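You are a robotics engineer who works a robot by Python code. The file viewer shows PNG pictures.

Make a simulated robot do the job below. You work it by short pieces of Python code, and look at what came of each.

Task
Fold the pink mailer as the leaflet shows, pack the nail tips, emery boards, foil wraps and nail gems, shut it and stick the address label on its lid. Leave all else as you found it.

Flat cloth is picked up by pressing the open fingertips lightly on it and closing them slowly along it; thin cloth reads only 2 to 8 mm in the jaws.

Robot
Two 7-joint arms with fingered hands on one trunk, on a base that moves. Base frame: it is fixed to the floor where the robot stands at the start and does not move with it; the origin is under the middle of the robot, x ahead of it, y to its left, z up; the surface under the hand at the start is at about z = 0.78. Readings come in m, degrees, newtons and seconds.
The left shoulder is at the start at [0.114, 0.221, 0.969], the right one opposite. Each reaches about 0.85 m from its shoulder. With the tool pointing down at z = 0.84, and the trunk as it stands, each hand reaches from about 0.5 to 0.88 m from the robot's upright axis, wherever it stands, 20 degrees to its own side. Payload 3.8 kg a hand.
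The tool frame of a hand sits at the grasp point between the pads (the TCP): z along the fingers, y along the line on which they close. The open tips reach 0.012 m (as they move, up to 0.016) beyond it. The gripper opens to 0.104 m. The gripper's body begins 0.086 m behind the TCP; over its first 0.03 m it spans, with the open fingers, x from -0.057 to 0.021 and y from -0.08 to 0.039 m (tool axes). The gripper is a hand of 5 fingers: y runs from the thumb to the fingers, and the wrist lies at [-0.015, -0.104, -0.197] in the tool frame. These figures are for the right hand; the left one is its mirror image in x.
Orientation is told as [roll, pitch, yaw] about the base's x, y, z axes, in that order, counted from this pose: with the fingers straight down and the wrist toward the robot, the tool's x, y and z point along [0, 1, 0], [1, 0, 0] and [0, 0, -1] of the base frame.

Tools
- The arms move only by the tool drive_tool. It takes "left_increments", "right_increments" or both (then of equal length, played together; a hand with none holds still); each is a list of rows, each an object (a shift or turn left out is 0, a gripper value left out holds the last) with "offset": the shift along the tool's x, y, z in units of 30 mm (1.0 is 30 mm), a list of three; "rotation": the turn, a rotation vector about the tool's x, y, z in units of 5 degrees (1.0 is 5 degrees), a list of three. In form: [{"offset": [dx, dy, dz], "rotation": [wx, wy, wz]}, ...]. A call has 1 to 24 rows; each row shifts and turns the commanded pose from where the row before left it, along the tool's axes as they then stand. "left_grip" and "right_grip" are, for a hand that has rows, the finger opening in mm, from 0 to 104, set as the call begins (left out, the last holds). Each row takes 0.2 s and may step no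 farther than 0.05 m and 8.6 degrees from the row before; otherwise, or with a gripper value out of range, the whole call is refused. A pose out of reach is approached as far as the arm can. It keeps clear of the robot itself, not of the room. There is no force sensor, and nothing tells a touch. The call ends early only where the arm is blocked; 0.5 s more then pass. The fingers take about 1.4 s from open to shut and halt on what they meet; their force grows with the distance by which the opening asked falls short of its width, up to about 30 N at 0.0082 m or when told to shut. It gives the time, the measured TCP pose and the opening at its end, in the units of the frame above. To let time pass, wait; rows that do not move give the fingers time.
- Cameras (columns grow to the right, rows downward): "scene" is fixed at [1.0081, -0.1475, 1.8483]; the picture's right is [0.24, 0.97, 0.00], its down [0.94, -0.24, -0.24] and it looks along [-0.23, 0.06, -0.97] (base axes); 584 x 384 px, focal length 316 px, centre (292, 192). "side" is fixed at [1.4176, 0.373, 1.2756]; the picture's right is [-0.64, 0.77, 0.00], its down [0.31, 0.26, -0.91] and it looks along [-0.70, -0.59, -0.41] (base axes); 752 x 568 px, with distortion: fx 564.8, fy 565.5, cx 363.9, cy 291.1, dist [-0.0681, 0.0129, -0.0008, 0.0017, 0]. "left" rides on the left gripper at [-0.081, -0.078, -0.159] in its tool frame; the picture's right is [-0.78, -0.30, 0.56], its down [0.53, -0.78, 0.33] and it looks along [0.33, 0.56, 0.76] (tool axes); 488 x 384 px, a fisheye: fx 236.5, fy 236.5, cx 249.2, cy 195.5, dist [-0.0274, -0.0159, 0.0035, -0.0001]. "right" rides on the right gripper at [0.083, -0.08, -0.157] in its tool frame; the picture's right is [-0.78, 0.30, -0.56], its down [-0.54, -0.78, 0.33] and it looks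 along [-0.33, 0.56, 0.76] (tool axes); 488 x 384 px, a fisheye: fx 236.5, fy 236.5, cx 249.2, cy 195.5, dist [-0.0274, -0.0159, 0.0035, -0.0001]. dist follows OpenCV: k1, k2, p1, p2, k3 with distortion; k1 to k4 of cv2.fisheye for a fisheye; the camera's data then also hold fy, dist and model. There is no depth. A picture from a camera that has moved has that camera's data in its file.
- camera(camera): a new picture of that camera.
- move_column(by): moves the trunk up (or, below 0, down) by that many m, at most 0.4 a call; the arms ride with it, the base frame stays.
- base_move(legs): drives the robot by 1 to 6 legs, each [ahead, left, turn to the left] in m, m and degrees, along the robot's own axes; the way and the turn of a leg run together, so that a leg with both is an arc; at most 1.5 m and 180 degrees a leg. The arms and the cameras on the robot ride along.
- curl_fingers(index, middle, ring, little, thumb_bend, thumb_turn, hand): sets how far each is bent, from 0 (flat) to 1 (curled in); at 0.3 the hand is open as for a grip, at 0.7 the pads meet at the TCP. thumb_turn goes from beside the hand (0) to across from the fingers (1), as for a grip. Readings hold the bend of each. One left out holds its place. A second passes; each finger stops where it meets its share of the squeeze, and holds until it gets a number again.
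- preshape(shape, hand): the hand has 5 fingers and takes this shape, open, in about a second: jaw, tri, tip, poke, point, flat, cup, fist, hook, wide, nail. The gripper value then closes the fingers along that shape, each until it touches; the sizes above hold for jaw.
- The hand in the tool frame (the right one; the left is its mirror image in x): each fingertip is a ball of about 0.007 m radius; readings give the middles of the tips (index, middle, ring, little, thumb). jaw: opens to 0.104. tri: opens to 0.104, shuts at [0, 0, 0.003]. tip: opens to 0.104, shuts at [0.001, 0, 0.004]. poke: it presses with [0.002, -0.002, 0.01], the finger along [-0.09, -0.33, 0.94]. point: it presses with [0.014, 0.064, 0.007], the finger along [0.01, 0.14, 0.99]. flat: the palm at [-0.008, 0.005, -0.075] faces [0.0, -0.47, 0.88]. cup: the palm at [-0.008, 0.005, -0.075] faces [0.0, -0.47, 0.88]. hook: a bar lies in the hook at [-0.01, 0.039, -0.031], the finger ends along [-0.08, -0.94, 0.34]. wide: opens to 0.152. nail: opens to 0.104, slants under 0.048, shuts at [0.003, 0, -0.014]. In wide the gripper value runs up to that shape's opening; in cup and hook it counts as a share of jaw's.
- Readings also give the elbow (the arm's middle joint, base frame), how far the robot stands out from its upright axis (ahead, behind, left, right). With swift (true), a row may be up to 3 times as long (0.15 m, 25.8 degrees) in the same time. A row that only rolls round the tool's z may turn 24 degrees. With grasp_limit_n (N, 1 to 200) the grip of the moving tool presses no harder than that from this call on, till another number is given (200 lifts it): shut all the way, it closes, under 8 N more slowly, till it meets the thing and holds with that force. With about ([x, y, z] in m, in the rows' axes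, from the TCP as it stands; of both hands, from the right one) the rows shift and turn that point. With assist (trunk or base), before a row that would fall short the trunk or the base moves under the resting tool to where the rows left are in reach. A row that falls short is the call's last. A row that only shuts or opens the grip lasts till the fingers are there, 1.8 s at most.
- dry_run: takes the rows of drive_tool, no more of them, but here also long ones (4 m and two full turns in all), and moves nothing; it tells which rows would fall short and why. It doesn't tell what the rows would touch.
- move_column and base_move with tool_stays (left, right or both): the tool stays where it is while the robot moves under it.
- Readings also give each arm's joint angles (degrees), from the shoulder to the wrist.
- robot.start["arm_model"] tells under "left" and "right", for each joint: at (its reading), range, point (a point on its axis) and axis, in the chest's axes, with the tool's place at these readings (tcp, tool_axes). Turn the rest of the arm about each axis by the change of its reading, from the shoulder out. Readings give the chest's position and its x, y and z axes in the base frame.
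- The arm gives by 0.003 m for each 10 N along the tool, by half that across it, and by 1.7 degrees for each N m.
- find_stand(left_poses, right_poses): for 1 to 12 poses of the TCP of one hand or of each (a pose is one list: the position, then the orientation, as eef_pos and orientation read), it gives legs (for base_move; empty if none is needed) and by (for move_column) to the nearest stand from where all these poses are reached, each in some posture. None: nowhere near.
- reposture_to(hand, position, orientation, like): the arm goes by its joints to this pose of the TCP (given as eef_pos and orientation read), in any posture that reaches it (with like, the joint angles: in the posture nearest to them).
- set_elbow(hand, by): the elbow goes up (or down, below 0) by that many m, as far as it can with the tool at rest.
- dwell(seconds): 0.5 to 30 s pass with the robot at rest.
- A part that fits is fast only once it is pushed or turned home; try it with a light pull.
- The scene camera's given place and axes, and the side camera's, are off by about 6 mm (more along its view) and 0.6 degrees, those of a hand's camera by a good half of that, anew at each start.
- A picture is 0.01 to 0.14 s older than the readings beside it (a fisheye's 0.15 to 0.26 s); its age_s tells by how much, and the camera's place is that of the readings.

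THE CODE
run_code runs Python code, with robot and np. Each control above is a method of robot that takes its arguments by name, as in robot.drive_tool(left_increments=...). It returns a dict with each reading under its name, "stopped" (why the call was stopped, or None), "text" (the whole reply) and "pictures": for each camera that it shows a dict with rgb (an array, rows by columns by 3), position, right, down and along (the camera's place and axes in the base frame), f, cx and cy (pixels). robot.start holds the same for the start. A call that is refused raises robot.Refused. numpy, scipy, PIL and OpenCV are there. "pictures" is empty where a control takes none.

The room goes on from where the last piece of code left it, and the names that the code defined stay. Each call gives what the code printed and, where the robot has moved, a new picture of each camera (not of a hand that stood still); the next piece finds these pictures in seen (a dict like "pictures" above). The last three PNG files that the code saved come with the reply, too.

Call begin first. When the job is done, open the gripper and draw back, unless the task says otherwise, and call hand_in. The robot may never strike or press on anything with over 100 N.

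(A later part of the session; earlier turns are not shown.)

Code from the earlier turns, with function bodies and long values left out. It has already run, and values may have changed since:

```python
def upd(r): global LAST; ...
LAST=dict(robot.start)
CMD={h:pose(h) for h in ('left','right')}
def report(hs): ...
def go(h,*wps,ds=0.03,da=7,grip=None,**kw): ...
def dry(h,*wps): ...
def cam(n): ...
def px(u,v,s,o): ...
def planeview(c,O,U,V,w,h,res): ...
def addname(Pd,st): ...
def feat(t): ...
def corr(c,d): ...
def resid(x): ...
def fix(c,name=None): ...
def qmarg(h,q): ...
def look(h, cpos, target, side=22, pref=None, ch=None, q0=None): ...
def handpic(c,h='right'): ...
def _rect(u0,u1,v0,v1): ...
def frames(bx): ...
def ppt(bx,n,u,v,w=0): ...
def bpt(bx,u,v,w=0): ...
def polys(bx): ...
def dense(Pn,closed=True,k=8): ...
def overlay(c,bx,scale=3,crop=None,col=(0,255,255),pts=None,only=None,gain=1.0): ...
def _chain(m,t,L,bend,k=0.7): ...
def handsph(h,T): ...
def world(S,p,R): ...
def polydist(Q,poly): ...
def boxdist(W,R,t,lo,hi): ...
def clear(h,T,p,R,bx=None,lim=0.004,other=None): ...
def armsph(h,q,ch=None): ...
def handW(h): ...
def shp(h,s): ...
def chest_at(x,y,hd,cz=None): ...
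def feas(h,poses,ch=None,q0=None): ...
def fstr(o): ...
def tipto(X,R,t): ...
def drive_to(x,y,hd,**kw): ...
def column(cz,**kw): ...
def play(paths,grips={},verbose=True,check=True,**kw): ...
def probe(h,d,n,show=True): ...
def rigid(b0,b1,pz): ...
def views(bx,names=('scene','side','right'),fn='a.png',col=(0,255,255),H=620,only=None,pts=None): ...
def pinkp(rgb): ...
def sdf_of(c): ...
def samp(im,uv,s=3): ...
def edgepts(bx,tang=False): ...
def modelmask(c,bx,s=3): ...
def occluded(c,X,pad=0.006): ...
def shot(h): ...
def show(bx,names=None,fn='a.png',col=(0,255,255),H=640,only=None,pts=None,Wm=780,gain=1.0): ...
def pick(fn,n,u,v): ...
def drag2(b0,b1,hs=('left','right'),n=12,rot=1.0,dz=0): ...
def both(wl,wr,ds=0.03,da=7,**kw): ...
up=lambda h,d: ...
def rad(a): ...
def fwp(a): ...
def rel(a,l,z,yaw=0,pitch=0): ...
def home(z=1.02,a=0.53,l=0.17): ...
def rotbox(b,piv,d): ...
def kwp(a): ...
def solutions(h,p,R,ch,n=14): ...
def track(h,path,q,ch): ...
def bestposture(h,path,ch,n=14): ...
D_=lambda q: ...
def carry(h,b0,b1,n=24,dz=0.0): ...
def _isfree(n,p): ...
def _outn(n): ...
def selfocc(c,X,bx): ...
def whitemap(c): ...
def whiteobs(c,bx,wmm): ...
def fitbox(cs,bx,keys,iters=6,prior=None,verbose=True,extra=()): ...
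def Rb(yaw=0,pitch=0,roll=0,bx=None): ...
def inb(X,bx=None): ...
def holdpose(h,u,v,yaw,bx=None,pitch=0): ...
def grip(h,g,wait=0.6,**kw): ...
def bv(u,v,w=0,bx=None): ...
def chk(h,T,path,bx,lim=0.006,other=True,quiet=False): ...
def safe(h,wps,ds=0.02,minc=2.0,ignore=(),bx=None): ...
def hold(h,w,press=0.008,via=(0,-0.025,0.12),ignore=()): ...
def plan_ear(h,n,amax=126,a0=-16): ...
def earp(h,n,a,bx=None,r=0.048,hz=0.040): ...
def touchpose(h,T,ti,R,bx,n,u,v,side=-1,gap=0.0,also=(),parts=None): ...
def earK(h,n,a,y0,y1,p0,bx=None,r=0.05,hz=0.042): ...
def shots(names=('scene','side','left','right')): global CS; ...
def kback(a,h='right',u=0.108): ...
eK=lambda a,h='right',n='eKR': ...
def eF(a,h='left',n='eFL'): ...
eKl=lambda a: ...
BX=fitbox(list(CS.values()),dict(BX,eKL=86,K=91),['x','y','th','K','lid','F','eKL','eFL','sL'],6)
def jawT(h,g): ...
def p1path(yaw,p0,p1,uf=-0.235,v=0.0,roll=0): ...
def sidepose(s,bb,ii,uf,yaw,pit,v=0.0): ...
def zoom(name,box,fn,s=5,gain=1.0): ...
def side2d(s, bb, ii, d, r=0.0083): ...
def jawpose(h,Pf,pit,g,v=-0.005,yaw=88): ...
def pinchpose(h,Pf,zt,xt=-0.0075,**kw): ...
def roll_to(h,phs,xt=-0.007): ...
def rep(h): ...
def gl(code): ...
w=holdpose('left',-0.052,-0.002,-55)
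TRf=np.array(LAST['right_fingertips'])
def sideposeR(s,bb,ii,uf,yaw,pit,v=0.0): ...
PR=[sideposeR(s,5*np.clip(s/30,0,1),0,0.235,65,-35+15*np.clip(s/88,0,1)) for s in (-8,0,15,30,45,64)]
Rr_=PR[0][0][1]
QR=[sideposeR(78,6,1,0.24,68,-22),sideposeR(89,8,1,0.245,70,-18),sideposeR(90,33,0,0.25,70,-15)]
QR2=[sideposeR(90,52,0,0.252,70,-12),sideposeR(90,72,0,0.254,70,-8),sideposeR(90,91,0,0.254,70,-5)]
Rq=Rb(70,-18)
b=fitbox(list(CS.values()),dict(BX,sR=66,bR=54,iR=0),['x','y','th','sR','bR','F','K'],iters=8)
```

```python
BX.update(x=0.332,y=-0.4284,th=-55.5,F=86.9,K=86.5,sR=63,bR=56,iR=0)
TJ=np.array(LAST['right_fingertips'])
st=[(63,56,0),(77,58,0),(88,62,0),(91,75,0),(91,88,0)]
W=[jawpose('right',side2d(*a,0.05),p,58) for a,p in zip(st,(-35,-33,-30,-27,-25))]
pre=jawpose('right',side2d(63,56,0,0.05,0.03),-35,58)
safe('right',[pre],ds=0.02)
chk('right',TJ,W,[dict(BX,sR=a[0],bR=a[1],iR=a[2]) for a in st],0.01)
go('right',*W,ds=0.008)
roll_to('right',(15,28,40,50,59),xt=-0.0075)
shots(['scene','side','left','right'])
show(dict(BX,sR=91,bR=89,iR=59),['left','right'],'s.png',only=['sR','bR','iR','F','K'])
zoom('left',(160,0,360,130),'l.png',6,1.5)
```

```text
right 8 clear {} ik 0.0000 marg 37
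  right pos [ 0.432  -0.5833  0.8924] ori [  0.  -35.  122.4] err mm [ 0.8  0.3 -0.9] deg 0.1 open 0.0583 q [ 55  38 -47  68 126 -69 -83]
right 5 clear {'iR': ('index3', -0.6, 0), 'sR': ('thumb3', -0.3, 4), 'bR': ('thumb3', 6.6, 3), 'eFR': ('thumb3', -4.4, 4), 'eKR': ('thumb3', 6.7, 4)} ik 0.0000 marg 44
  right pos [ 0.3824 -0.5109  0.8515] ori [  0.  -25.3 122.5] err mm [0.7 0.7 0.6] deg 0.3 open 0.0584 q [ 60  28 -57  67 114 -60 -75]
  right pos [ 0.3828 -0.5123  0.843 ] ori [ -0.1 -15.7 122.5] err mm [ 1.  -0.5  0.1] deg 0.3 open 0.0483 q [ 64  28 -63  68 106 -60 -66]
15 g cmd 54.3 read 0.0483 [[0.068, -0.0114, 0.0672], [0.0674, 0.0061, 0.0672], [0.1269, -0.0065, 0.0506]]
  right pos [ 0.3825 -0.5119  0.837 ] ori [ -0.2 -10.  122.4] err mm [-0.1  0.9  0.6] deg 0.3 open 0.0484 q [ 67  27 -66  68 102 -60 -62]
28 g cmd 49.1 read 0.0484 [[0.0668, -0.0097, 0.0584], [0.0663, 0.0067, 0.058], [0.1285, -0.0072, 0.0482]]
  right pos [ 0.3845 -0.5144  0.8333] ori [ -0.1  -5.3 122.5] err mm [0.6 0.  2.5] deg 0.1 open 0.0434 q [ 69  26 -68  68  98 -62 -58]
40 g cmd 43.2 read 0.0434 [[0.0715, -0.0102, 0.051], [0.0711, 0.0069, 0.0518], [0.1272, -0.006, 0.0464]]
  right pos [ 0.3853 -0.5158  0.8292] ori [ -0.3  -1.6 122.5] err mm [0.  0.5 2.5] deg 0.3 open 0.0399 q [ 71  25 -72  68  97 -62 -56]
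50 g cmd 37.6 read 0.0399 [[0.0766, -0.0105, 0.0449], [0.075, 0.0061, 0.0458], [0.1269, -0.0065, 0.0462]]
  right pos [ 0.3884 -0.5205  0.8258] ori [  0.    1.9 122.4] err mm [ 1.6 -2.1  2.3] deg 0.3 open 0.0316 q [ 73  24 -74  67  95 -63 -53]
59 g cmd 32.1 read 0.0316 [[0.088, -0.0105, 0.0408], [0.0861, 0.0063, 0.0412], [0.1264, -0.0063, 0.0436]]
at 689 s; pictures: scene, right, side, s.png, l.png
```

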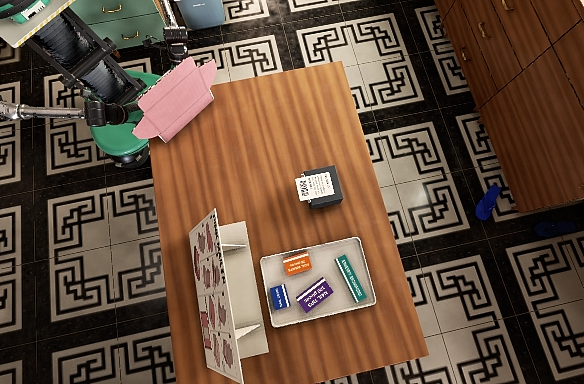

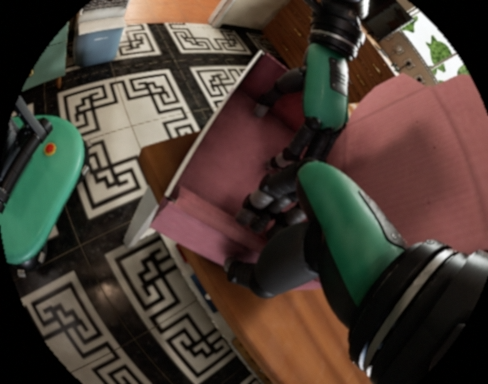

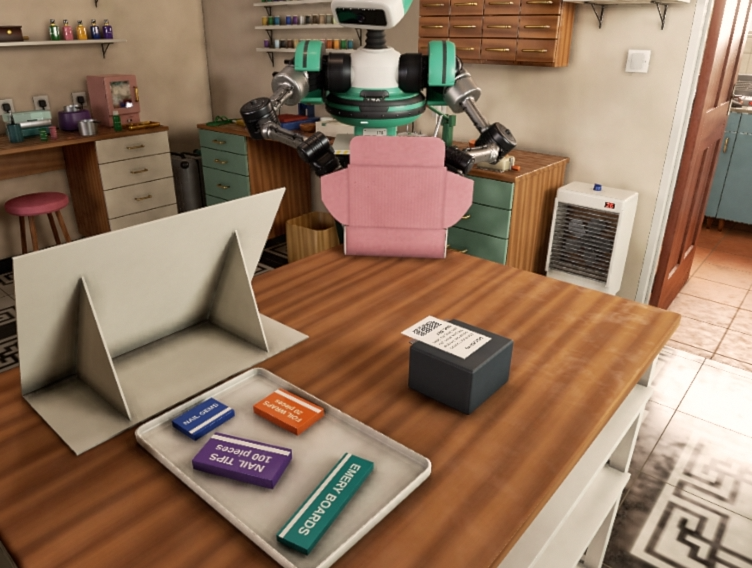

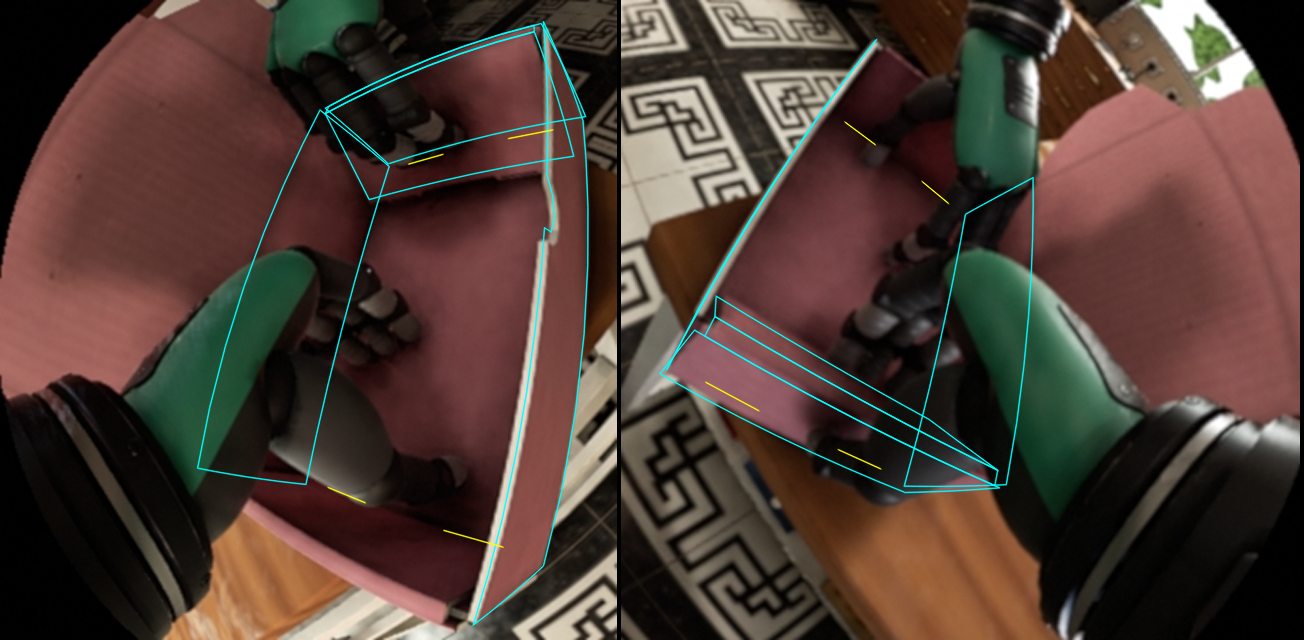

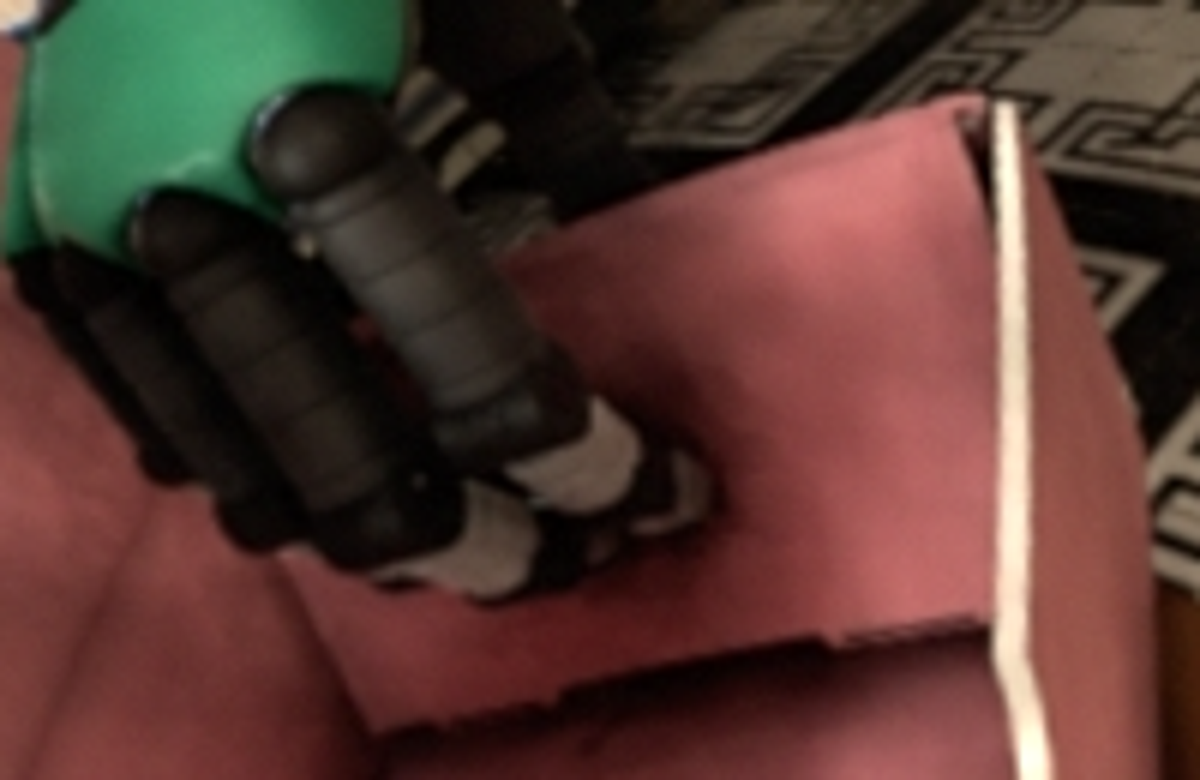

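```python
z0=inb(CMD['right'][0])[2]; print(inb(CMD['right'][0]))
for g,pit,dz in ((26,3.5,0.0),(20,4.5,0.0005),(14,5.5,0.002),(8,5.5,0.004)):
    uu=0.122+0.0070-(max(g,10)*0.001+0.015)/2
    go('right',(bpt(BX,uu,-0.0055,z0+dz),Rb(88,pit)),ds=0.003,grip=g); upd(robot.dwell(seconds=0.5)); rep('right')
shots(['scene','side','left','right'])
show(dict(BX,sR=90,bR=90,iR=90),['left','right'],'s.png',only=['sR','bR','iR','F','K'])
zoom('left',(160,0,360,130),'l.png',6,1.5)
```

```text
[ 0.1052 -0.0058  0.0425]
  right pos [ 0.3914 -0.5217  0.8235] ori [ -0.1   3.7 122.3] err mm [ 2.5 -0.8  0. ] deg 0.3 open 0.0249 q [ 73  24 -74  66  94 -64 -52]
open 0.0249 [[0.0891, -0.0088, 0.0376], [0.0883, 0.0074, 0.0387], [0.1277, -0.0057, 0.0412]]
  right pos [ 0.3917 -0.5219  0.8238] ori [ -0.2   4.5 122.6] err mm [ 1.1  1.5 -0.2] deg 0.2 open 0.0204 q [ 74  24 -75  67  93 -64 -52]
open 0.0218 [[0.0938, -0.0089, 0.0382], [0.0933, 0.0069, 0.0393], [0.1281, -0.0036, 0.0406]]
  right pos [ 0.3914 -0.5236  0.8244] ori [ -0.1   5.  122.9] err mm [-0.9  2.3 -1.1] deg 0.7 open 0.0182 q [ 74  24 -75  67  93 -65 -52]
open 0.0185 [[0.0958, -0.0106, 0.0386], [0.0956, 0.0058, 0.0392], [0.1267, -0.0056, 0.0428]]
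  right pos [ 0.3947 -0.5262  0.8249] ori [ -0.1   5.3 122.6] err mm [ 1.2  1.3 -2.6] deg 0.2 open 0.0136 q [ 74  24 -75  67  93 -65 -52]
open 0.0105 [[0.1064, -0.0102, 0.0396], [0.1054, 0.008, 0.0413], [0.1256, -0.0038, 0.0423]]
at 696 s; pictures: scene, right, side, s.png, l.png
```

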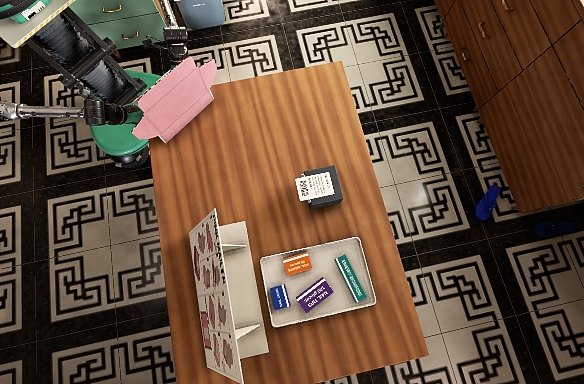

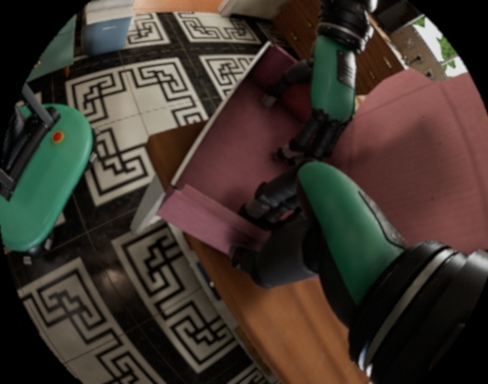

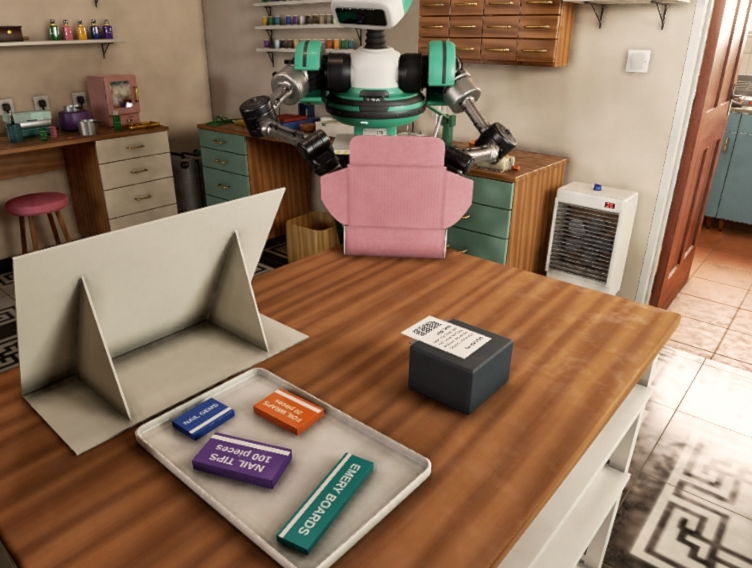

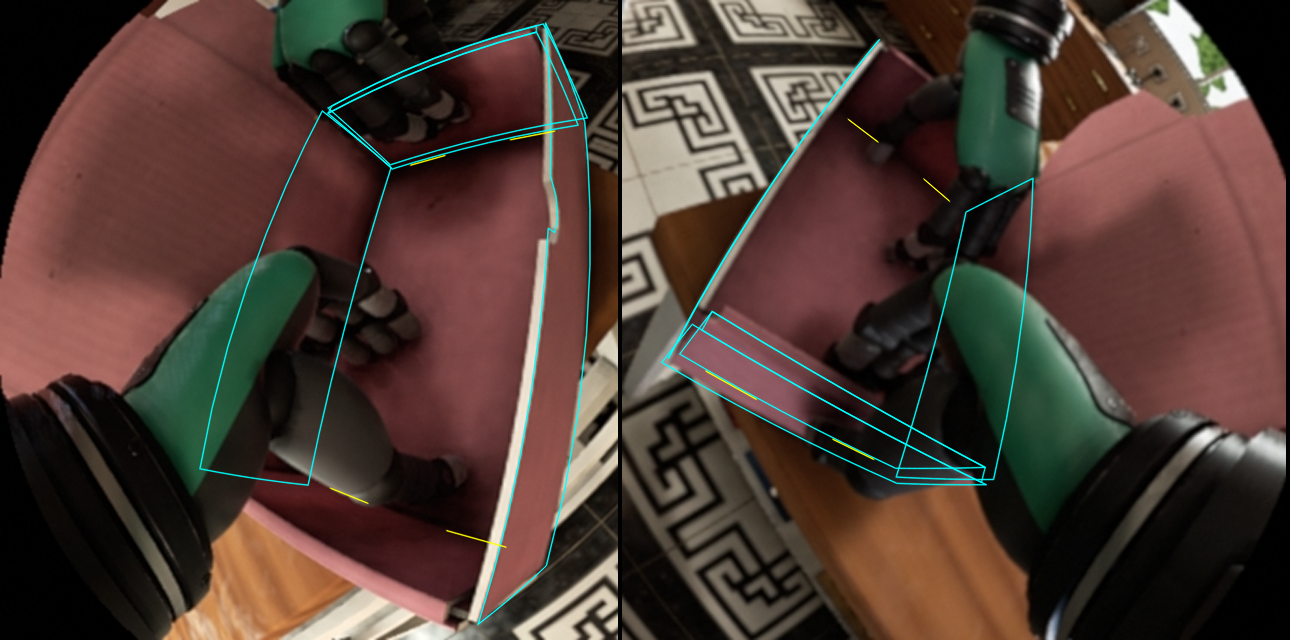

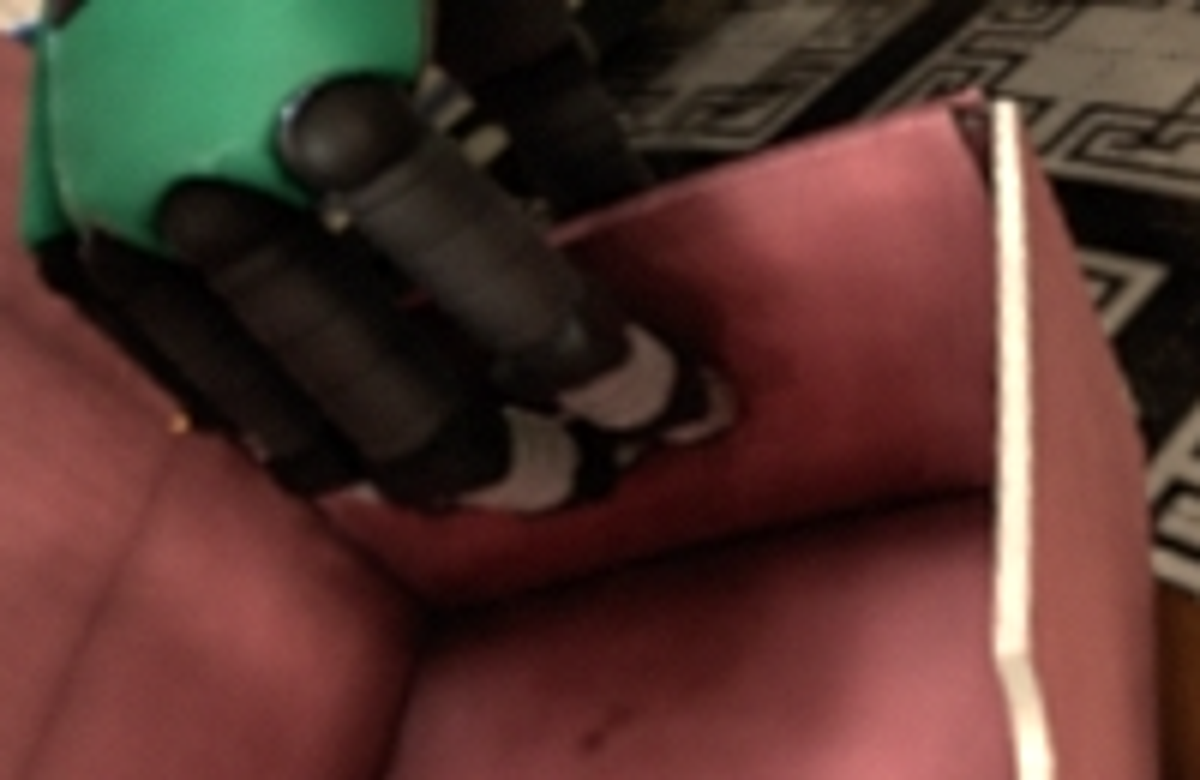

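```python
grip('right',0,wait=0.7); rep('right')
go('right',(CMD['right'][0]+bv(0.001,0,-0.0055),None),ds=0.002); upd(robot.dwell(seconds=1.0)); rep('right')
grip('right',8,wait=0.5); grip('right',14,wait=0.5); grip('right',24,wait=0.5); grip('right',40,wait=0.5)
shots(['scene','side','left','right'])
show(dict(BX,sR=90,bR=90,iR=90),['left','right'],'s.png',only=['sR','bR','iR','F','K'])
zoom('left',(160,0,360,130),'l.png',6,1.5)
```

```text
right opening 0.0061 [[0.0049, 0.0099, 0.0033], [-0.01, 0.0099, 0.0024], [-0.0277, 0.0109, -0.0006], [-0.0421, 0.0094, -0.0133], [-0.0003, -0.0105, 0.0024]]
open 0.0061 [[0.1073, -0.0082, 0.0409], [0.1077, 0.0067, 0.0418], [0.1277, -0.0037, 0.0437]]
  right pos [ 0.3943 -0.526   0.8241] ori [ -0.1   5.3 122.6] err mm [0.3 2.4 2.1] deg 0.2 open 0.0062 q [ 74  24 -75  67  93 -65 -52]
open 0.0062 [[0.1084, -0.0089, 0.0384], [0.1054, 0.0068, 0.04], [0.1265, -0.0039, 0.0417]]
right opening 0.0087 [[0.0059, 0.0099, 0.0036], [-0.0113, 0.012, 0.0032], [-0.0279, 0.009, 0.0009], [-0.0432, 0.0103, -0.0123], [-0.0011, -0.0105, 0.003]]
right opening 0.0126 [[0.0057, 0.011, 0.0026], [-0.0114, 0.0132, 0.0028], [-0.0282, 0.0127, 0.0012], [-0.0441, 0.0122, -0.0112], [0.0002, -0.0146, 0.0025]]
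right opening 0.0232 [[0.0063, 0.019, 0.0034], [-0.0115, 0.0185, 0.0042], [-0.0283, 0.0206, 0.0], [-0.0413, 0.0217, -0.0124], [0.0005, -0.0191, 0.003]]
right opening 0.0392 [[0.0066, 0.0266, 0.0045], [-0.0107, 0.0269, 0.0041], [-0.0267, 0.0284, 0.0007], [-0.0424, 0.0293, -0.0123], [0.0, -0.0279, 0.0028]]
at 705 s; pictures: scene, right, side, s.png, l.png
```

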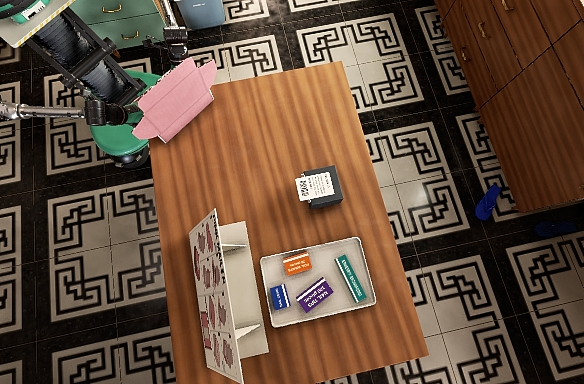

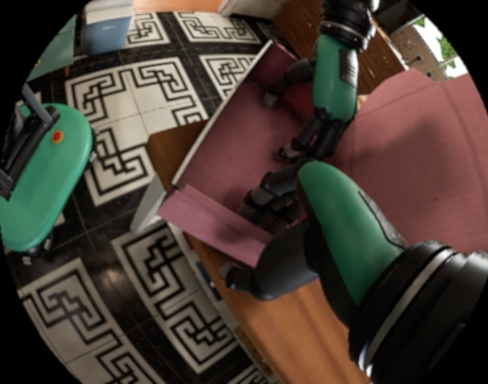

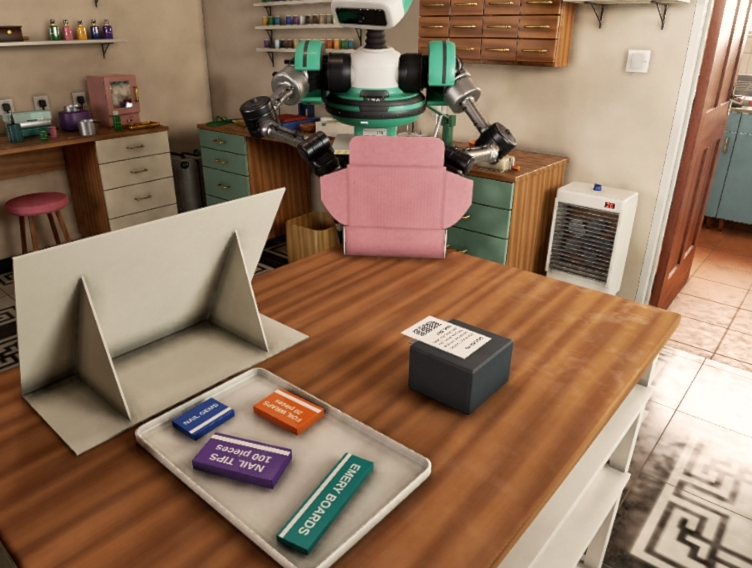

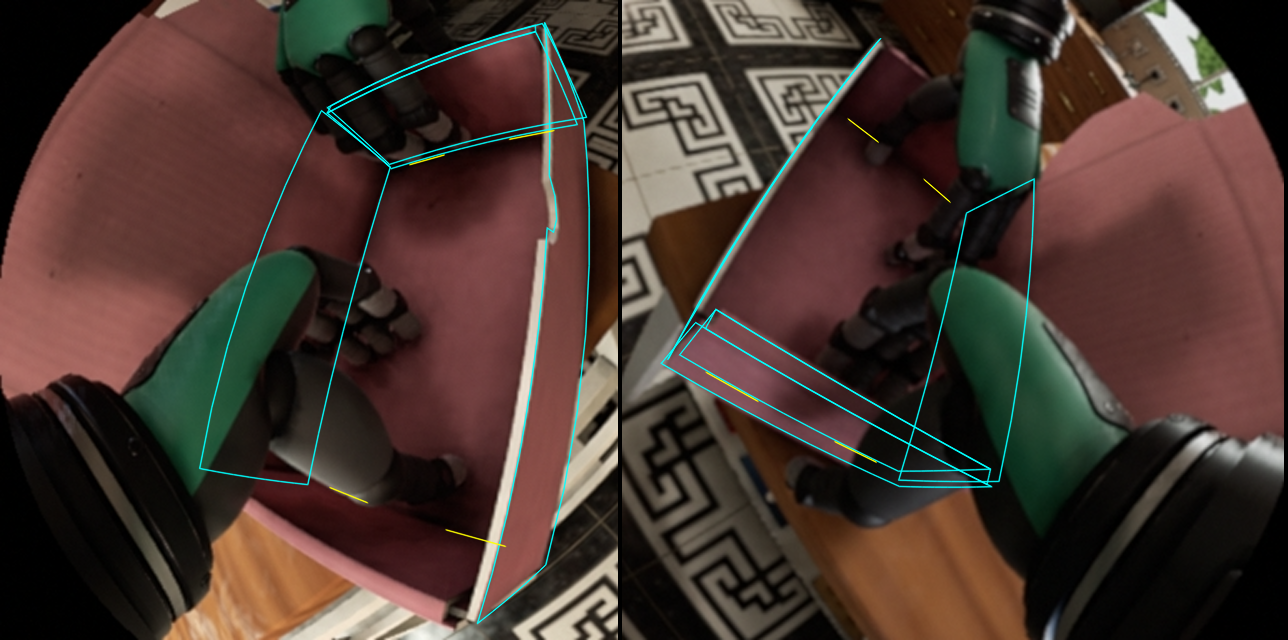

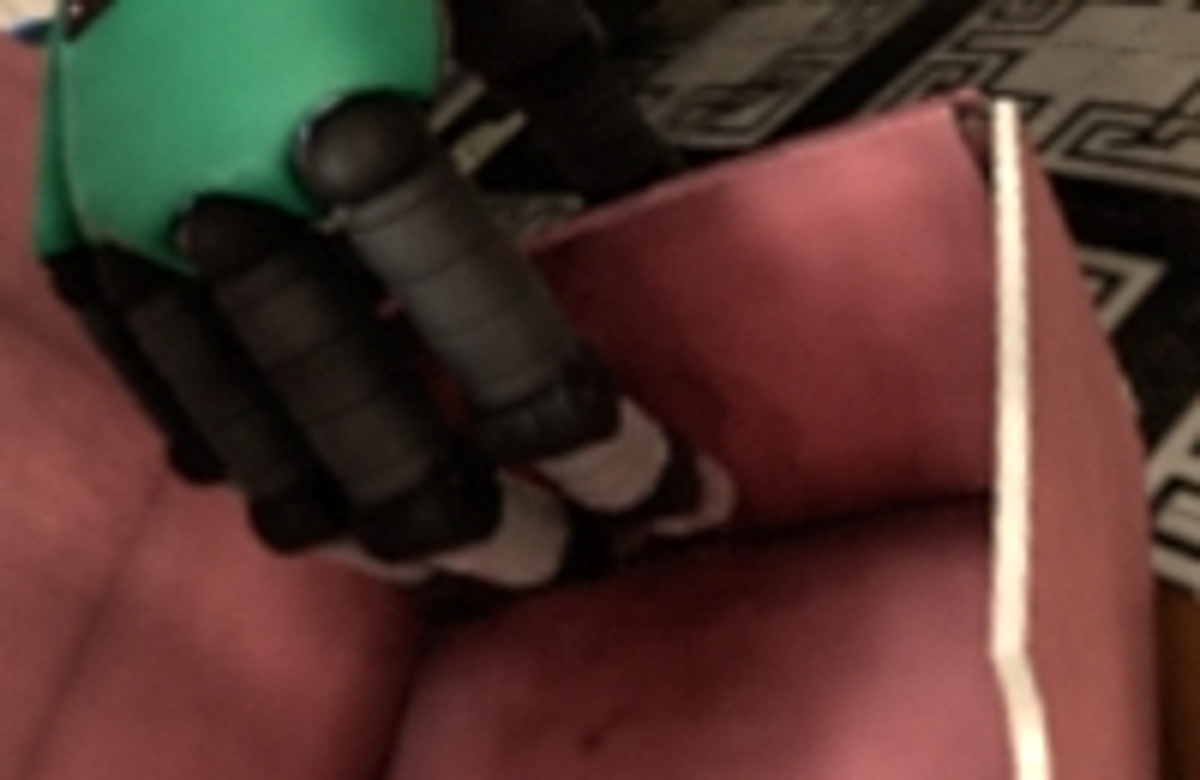

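```python
BX.update(sR=90,bR=90,iR=90)
go('right',up('right',0.07),(CMD['right'][0]+bv(0.05,-0.03,0.10),Rb(55,-10)),ds=0.015)
shots(['scene','side','left','right'])
b=fitbox(list(CS.values()),dict(BX,T=0),['x','y','th','F','K','lid','T'],iters=6)
show(b,['left','right'],'s.png',only=['sR','bR','iR','F','K','lid','T','dR','dL'])
BX.update({k:b[k] for k in ('x','y','th','F','K','lid','T')})
def tuckpose(t,pit,u=0.05,e=0.05,bx=None):
    m=dict(bx or BX,T=t); X=ppt(m,'T',u,0.298+e,0); return tipto(X,Rb(0,pit),[0,0,0.003]),m
TT=[tuckpose(t,10-t*0.85) for t in (0,20,40,60,80,108)]
for back in (0,0.06,0.12):
    x_,y_,hd=LAST['robot x, y, heading']; d=bv(0,-back)
    for cz in (1.17,1.25):
        ch=chest_at(x_+d[0],y_+d[1],hd,cz)
        o=feas('right',[a[0] for a in TT],ch=ch,q0=np.radians(LAST['right_joint angles']))
        ol=feas('left',[CMD['left']],ch=ch,q0=np.radians(LAST['left_joint angles']))
        print(back,cz,fstr(o),'| left',fstr(ol)[:50])
chk('right',jawT('right',3),[a[0] for a in TT],[a[1] for a in TT],0.03)
```

```text
right pos [ 0.3978 -0.585   0.9228] ori [ -0.1 -10.1  89.3] err mm [0.2 1.5 0.8] deg 0.3 open 0.0392 q [ 70  53 -69 107  77 -47  -4]
fit x=0.3335 y=-0.4302 th=-55.9(0) F=87.4(0) K=83.5(1) lid=4.9(2) T=-3.6(2) | n [196, 172, 152, 192] [0, 0, 26, 34] med 0.98
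0 1.17 err 0.000 marg 22 q [102  -1 -76  43  64 -84  45] [ 55  17 -83  86 -71 -79 106] | left err 0.000 marg 54 q [ 46  34 -43  81  68 -61 -33] 
0 1.25 err 0.000 marg 13 q [ 89 -10 -75  23  59 -72  37] [ 43   7 -81  62 -81 -76 121] | left err 0.000 marg 46 q [ 42  23 -46  56  72 -53 -49] 
0.06 1.17 err 0.039 marg 15 q [102  -8 -75  25  62 -78  35] [ 59  12 -82  72 -70 -73 113] | left err 0.000 marg 47 q [ 56  24 -44  59  70 -61 -43] 
0.06 1.25 err 0.118 marg 3 q [ 90 -18 -75   5  61 -66  27] [ 52 -20 -90   5 -79 -72 152] | left err 0.007 marg 15 q [ 58   6 -43  17  79 -51 -71] 
0.12 1.17 err 0.100 marg 15 q [100  -6 -76  25  61 -75  34] [ 64   4 -82  53 -70 -67 123] | left err 0.002 marg 9 q [ 75   4 -41  11  76 -58 -68] [
0.12 1.25 err 0.125 marg 3 q [ 86  -6 -82  25  62 -67  36] [ 57 -19 -88   5 -78 -65 152] | left err 0.085 marg 3 q [ 63   0 -46   5  82 -50 -76] [
right 6 clear {'T': ('index3', -0.7, 5), 'other': ('cam', 3.4, 5)} ik 0.0000 marg 21
at 708 s; pictures: scene, right, side, s.png
```

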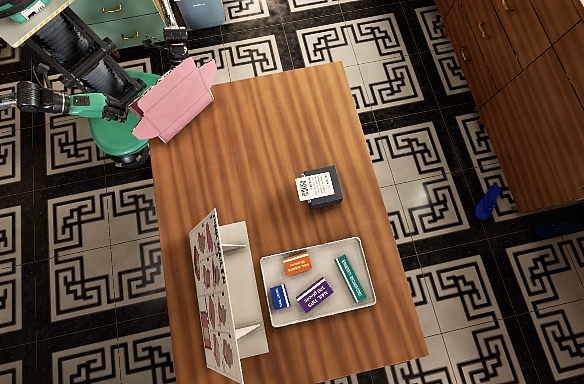

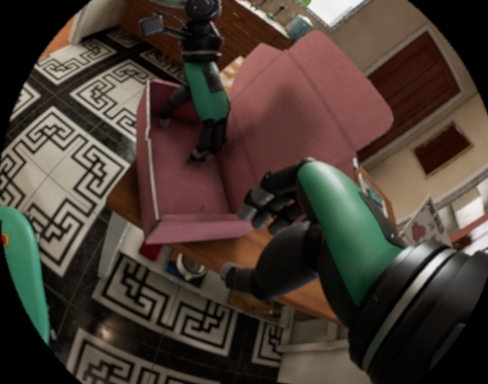

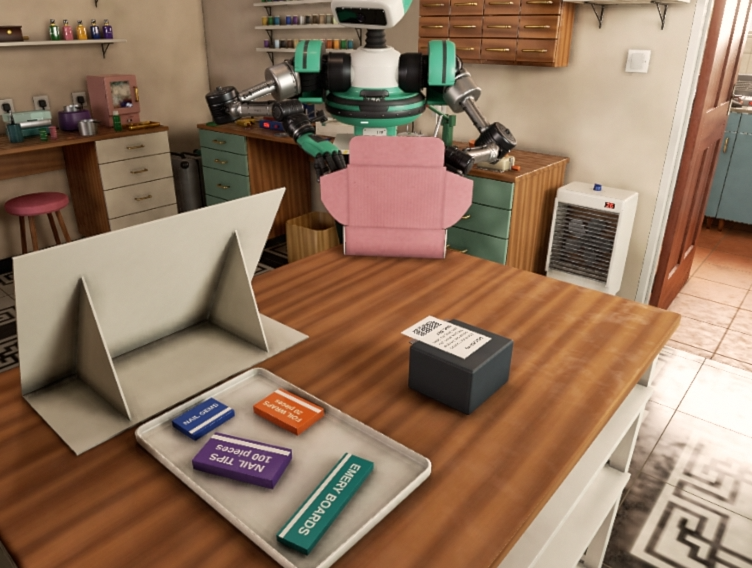

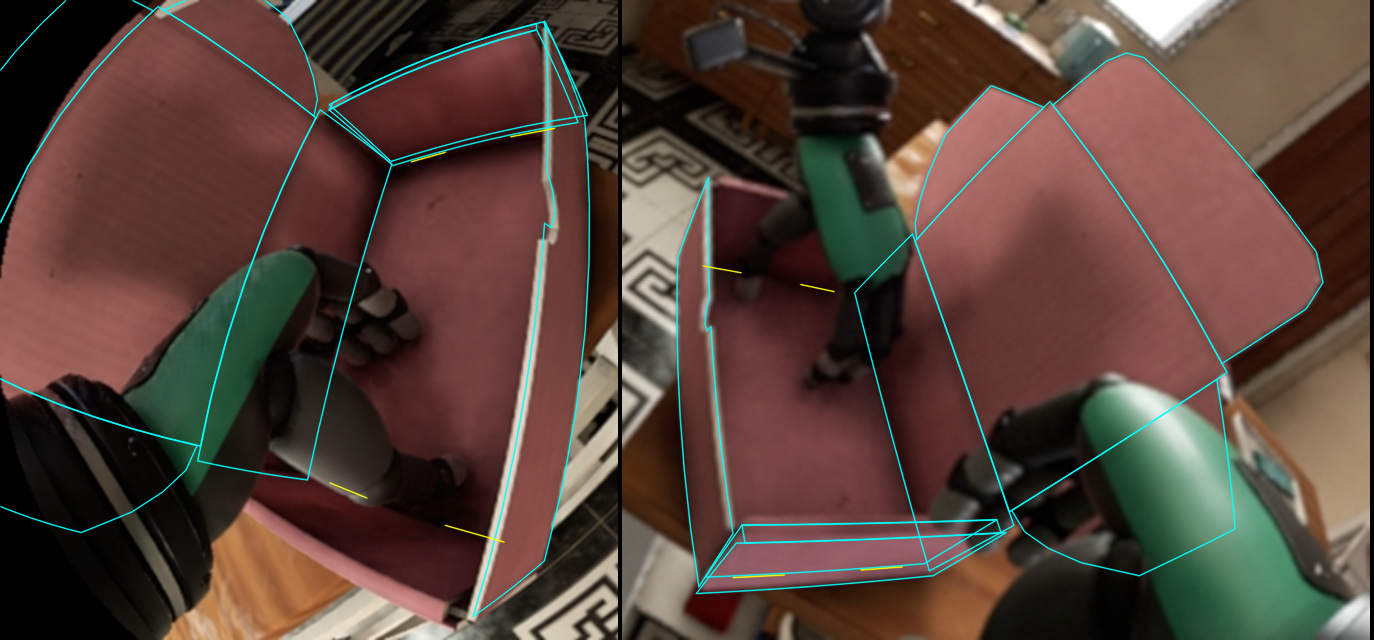

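```python
BX.update(x=0.3328,y=-0.4292,th=-55.7,F=87.2,K=86,lid=1,T=-1)
def tuckpose(t,pit,u=0.045,e=0.05,roll=15,bx=None):
    m=dict(bx or BX,T=t); X=ppt(m,'T',u,0.298+e,0); return tipto(X,Rb(0,pit,roll),[0,0,0.003]),m
for roll in (10,15,20):
    TT=[tuckpose(t,5-t*0.83,roll=roll) for t in (0,20,40,60,80,108)]
    o=feas('right',[a[0] for a in TT],q0=np.radians(LAST['right_joint angles'])); print(roll,[np.round(np.degrees(q)).astype(int).tolist() for q,e in o],max(e for q,e in o))
    chk('right',jawT('right',3),[a[0] for a in TT],[a[1] for a in TT],0.05)
```

```text
10 [[97, 8, -72, 57, 61, -78, 53], [94, 19, -78, 83, 45, -72, 71], [90, 25, -82, 99, 22, -72, 84], [80, 27, -84, 106, -6, -73, 92], [68, 26, -85, 104, -36, -71, 99], [53, 20, -80, 87, -80, -69, 116]] 4.827276415408991e-07
right 6 clear {'lid': ('middle3', 36.3, 5), 'T': ('middle3', -1.1, 5), 'other': ('cam', 29.1, 5)} ik 0.0000 marg 31
15 [[95, 11, -70, 61, 62, -75, 56], [92, 22, -75, 85, 45, -69, 71], [86, 27, -79, 100, 21, -67, 84], [76, 29, -80, 107, -8, -67, 93], [64, 29, -80, 105, -39, -64, 101], [51, 22, -78, 88, -83, -63, 121]] 6.219658985091603e-07
right 6 clear {'lid': ('ring3', 35.1, 5), 'T': ('middle3', -1.4, 5), 'F': ('flange', 47.2, 5), 'dR': ('little3', 46.9, 5), 'other': ('cam', 43.9, 5)} ik 0.0000 marg 34
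20 [[93, 14, -68, 64, 63, -73, 57], [89, 24, -73, 87, 45, -65, 72], [83, 29, -76, 102, 20, -62, 85], [72, 31, -76, 108, -9, -60, 93], [59, 30, -75, 106, -42, -56, 103], [49, 24, -74, 88, -88, -58, 127]] 9.086316025347924e-07
right 6 clear {'lid': ('ring3', 32.8, 5), 'T': ('middle3', -1.7, 5), 'dR': ('little3', 43.2, 5), 'F': ('flange', 43.7, 5), 'eFR': ('flange', 46.4, 5), 'sR': ('flange', 46.4, 5), 'bR': ('flange', 48.4, 5), 'iR': ('flange', 48.4, 5)} ik 0.0000 marg 36
at 708 s; pictures: none, as the robot has not moved
```

```python
TT=[tuckpose(t,5-t*0.85,roll=12) for t in (0,10,20,30,40,50,60,70,80,90,100,108)]
w=TT[0][0]
safe('right',[(bpt(BX,0.12,-0.04,0.26),Rb(25,-5,5)),(w[0]+bv(0,-0.06,0.055),w[1]),(w[0]+[0,0,0.05],w[1]),w],ds=0.02)
shots(['scene','side','left','right'])
show(BX,['side','right'],'s.png',only=['lid','T'])
```

```text
right 21 clear {} ik 0.0000 marg 32
  right pos [ 0.4334 -0.4146  1.0551] ori [11.6  4.7 34.1] err mm [-0.9  0.6 -0.4] deg 0.5 open 0.0392 q [ 95   9 -69  59  59 -78  54]
at 713 s; pictures: scene, right, side, s.png
```

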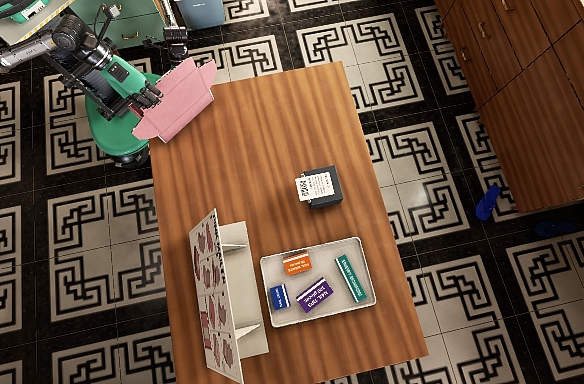

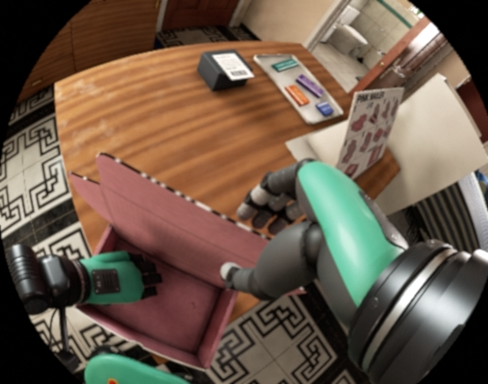

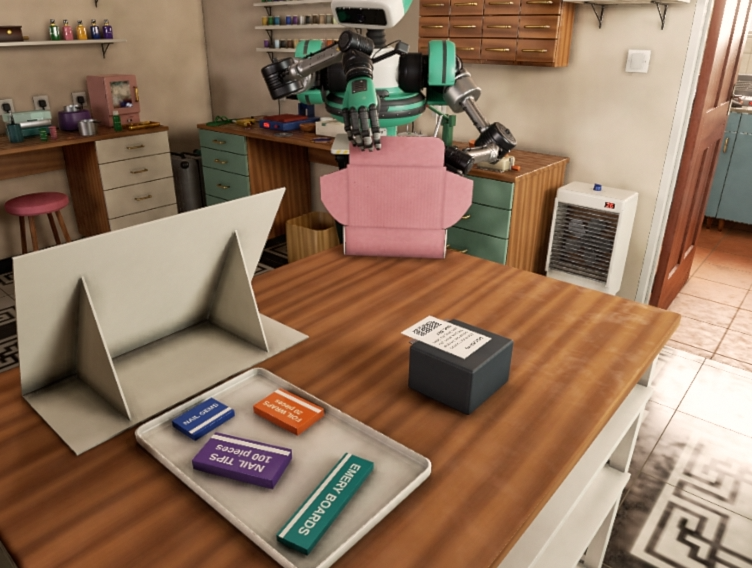

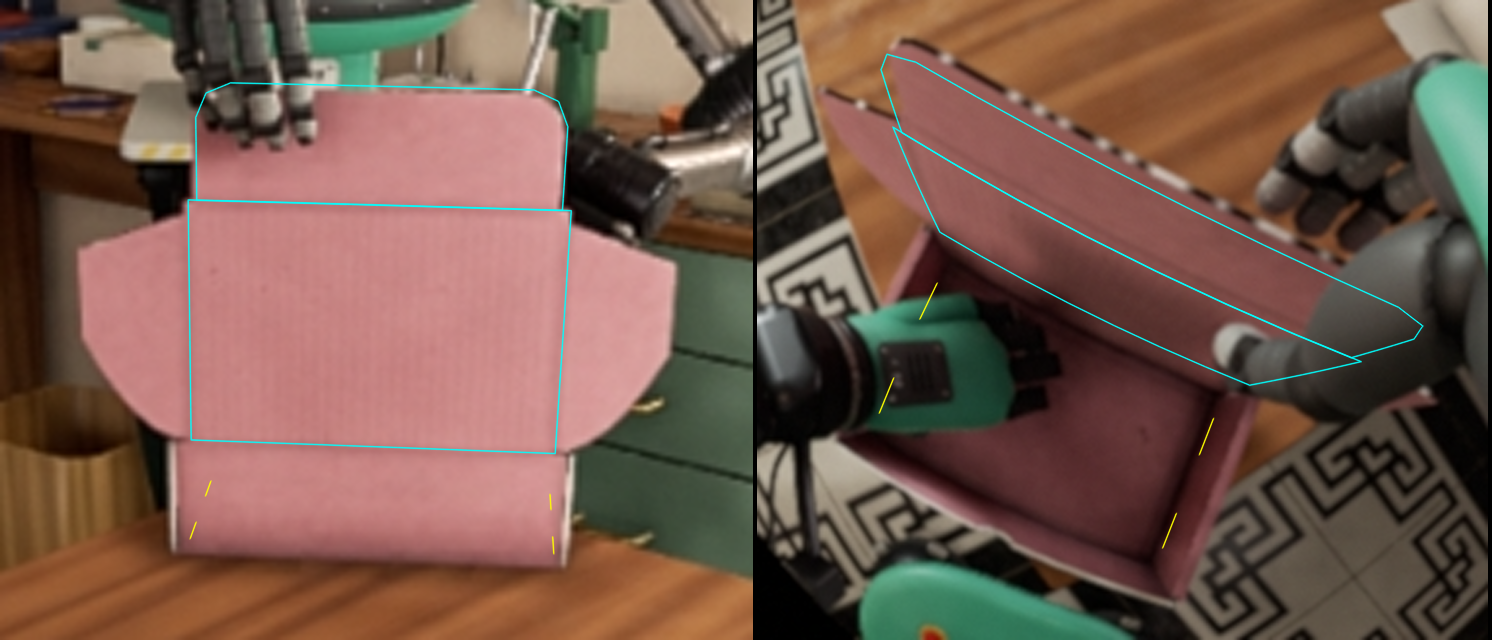

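```python
grip('right',0,wait=0.7)
go('right',*[a[0] for a in TT[1:6]],ds=0.008,da=5)
rep('right')
shots(['scene','side','left','right'])
b=fitbox(list(CS.values()),TT[5][1],['x','y','th','lid','T'],iters=6)
show(b,['side','left','right'],'s.png',only=['lid','T','K'],Wm=520)
```

```text
right opening 0.0001 [[0.0063, 0.0046, 0.0033], [-0.0086, 0.0044, 0.0027], [-0.0281, 0.0038, 0.001], [-0.0415, 0.0027, -0.0121], [0.0016, -0.0079, 0.002]]
  right pos [ 0.3983 -0.4389  1.051 ] ori [ 12.1 -38.2  35.2] err mm [-2.  -0.5 12. ] deg 1.2 open 0.0001 q [ 85  28 -83 105   7 -70  90]
open 0.0001 [[0.0376, 0.0532, 0.2709], [0.0527, 0.055, 0.2692], [0.0435, 0.0448, 0.264]]
fit x=0.3304 y=-0.4296 th=-56.2(0) lid=9.5(0) T=24.5(3) | n [183, 166, 154, 98] [0, 0, 26, 0] med 1.14
at 719 s; pictures: scene, right, side, s.png
```

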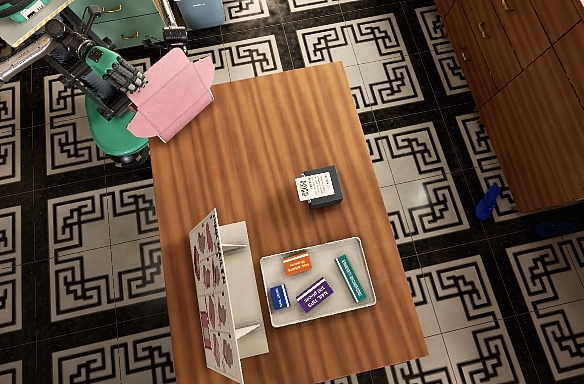

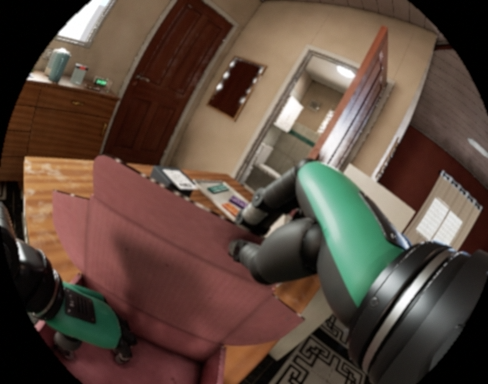

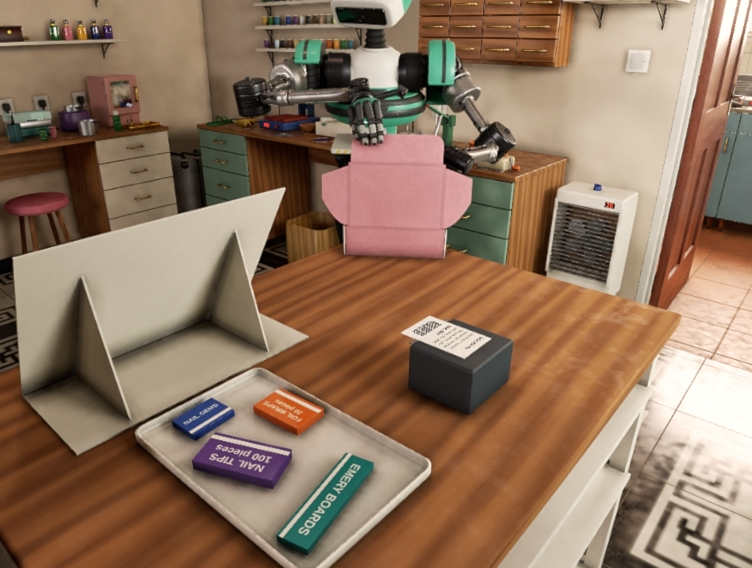

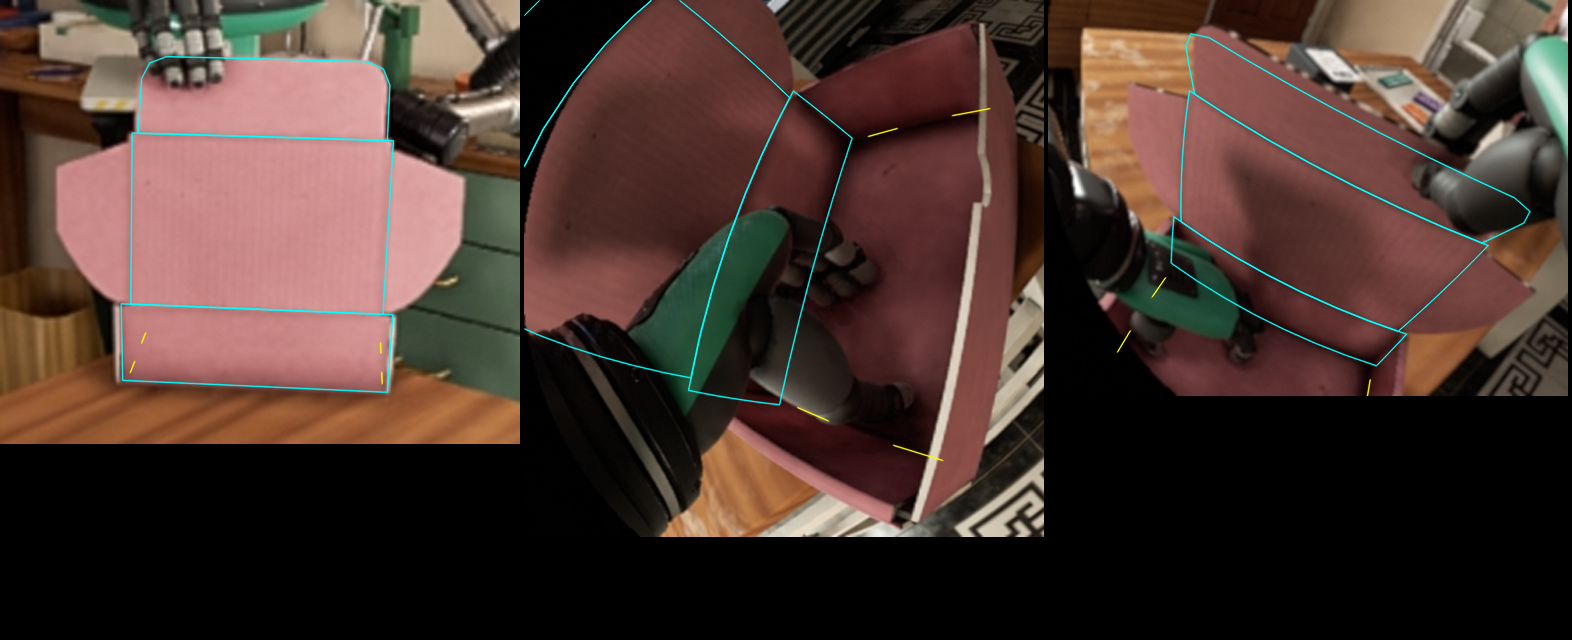

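```python
shotA={k:v for k,v in CS.items()}
for T0 in (3,10):
    b=fitbox(list(CS.values()),dict(TT[5][1],T=T0,lid=11),['x','y','th','K','lid','T'],iters=6,span=10)
show(b,['right'],'s.png',only=['lid','T','K'],Wm=1100,H=800)
go('right',up('right',0.009),ds=0.005); rep('right')
```

```text
fit x=0.3304 y=-0.4296 th=-56.2(0) K=84.9(1) lid=11.9(1) T=13.2(1) | n [183, 165, 155, 100] [0, 0, 25, 0] med 1.03
fit x=0.3304 y=-0.4296 th=-56.2(0) K=85.8(1) lid=10.4(1) T=14.3(1) | n [182, 167, 155, 101] [0, 0, 26, 0] med 1.01
  right pos [ 0.3998 -0.4382  1.0509] ori [ 11.8 -37.6  35. ] err mm [-0.5  0.2  2.9] deg 0.6 open 0.0001 q [ 86  28 -82 105   8 -70  89]
open 0.0001 [[0.0379, 0.0548, 0.2707], [0.053, 0.0565, 0.2691], [0.0437, 0.0464, 0.264]]
at 720 s; pictures: scene, side, s.png
```

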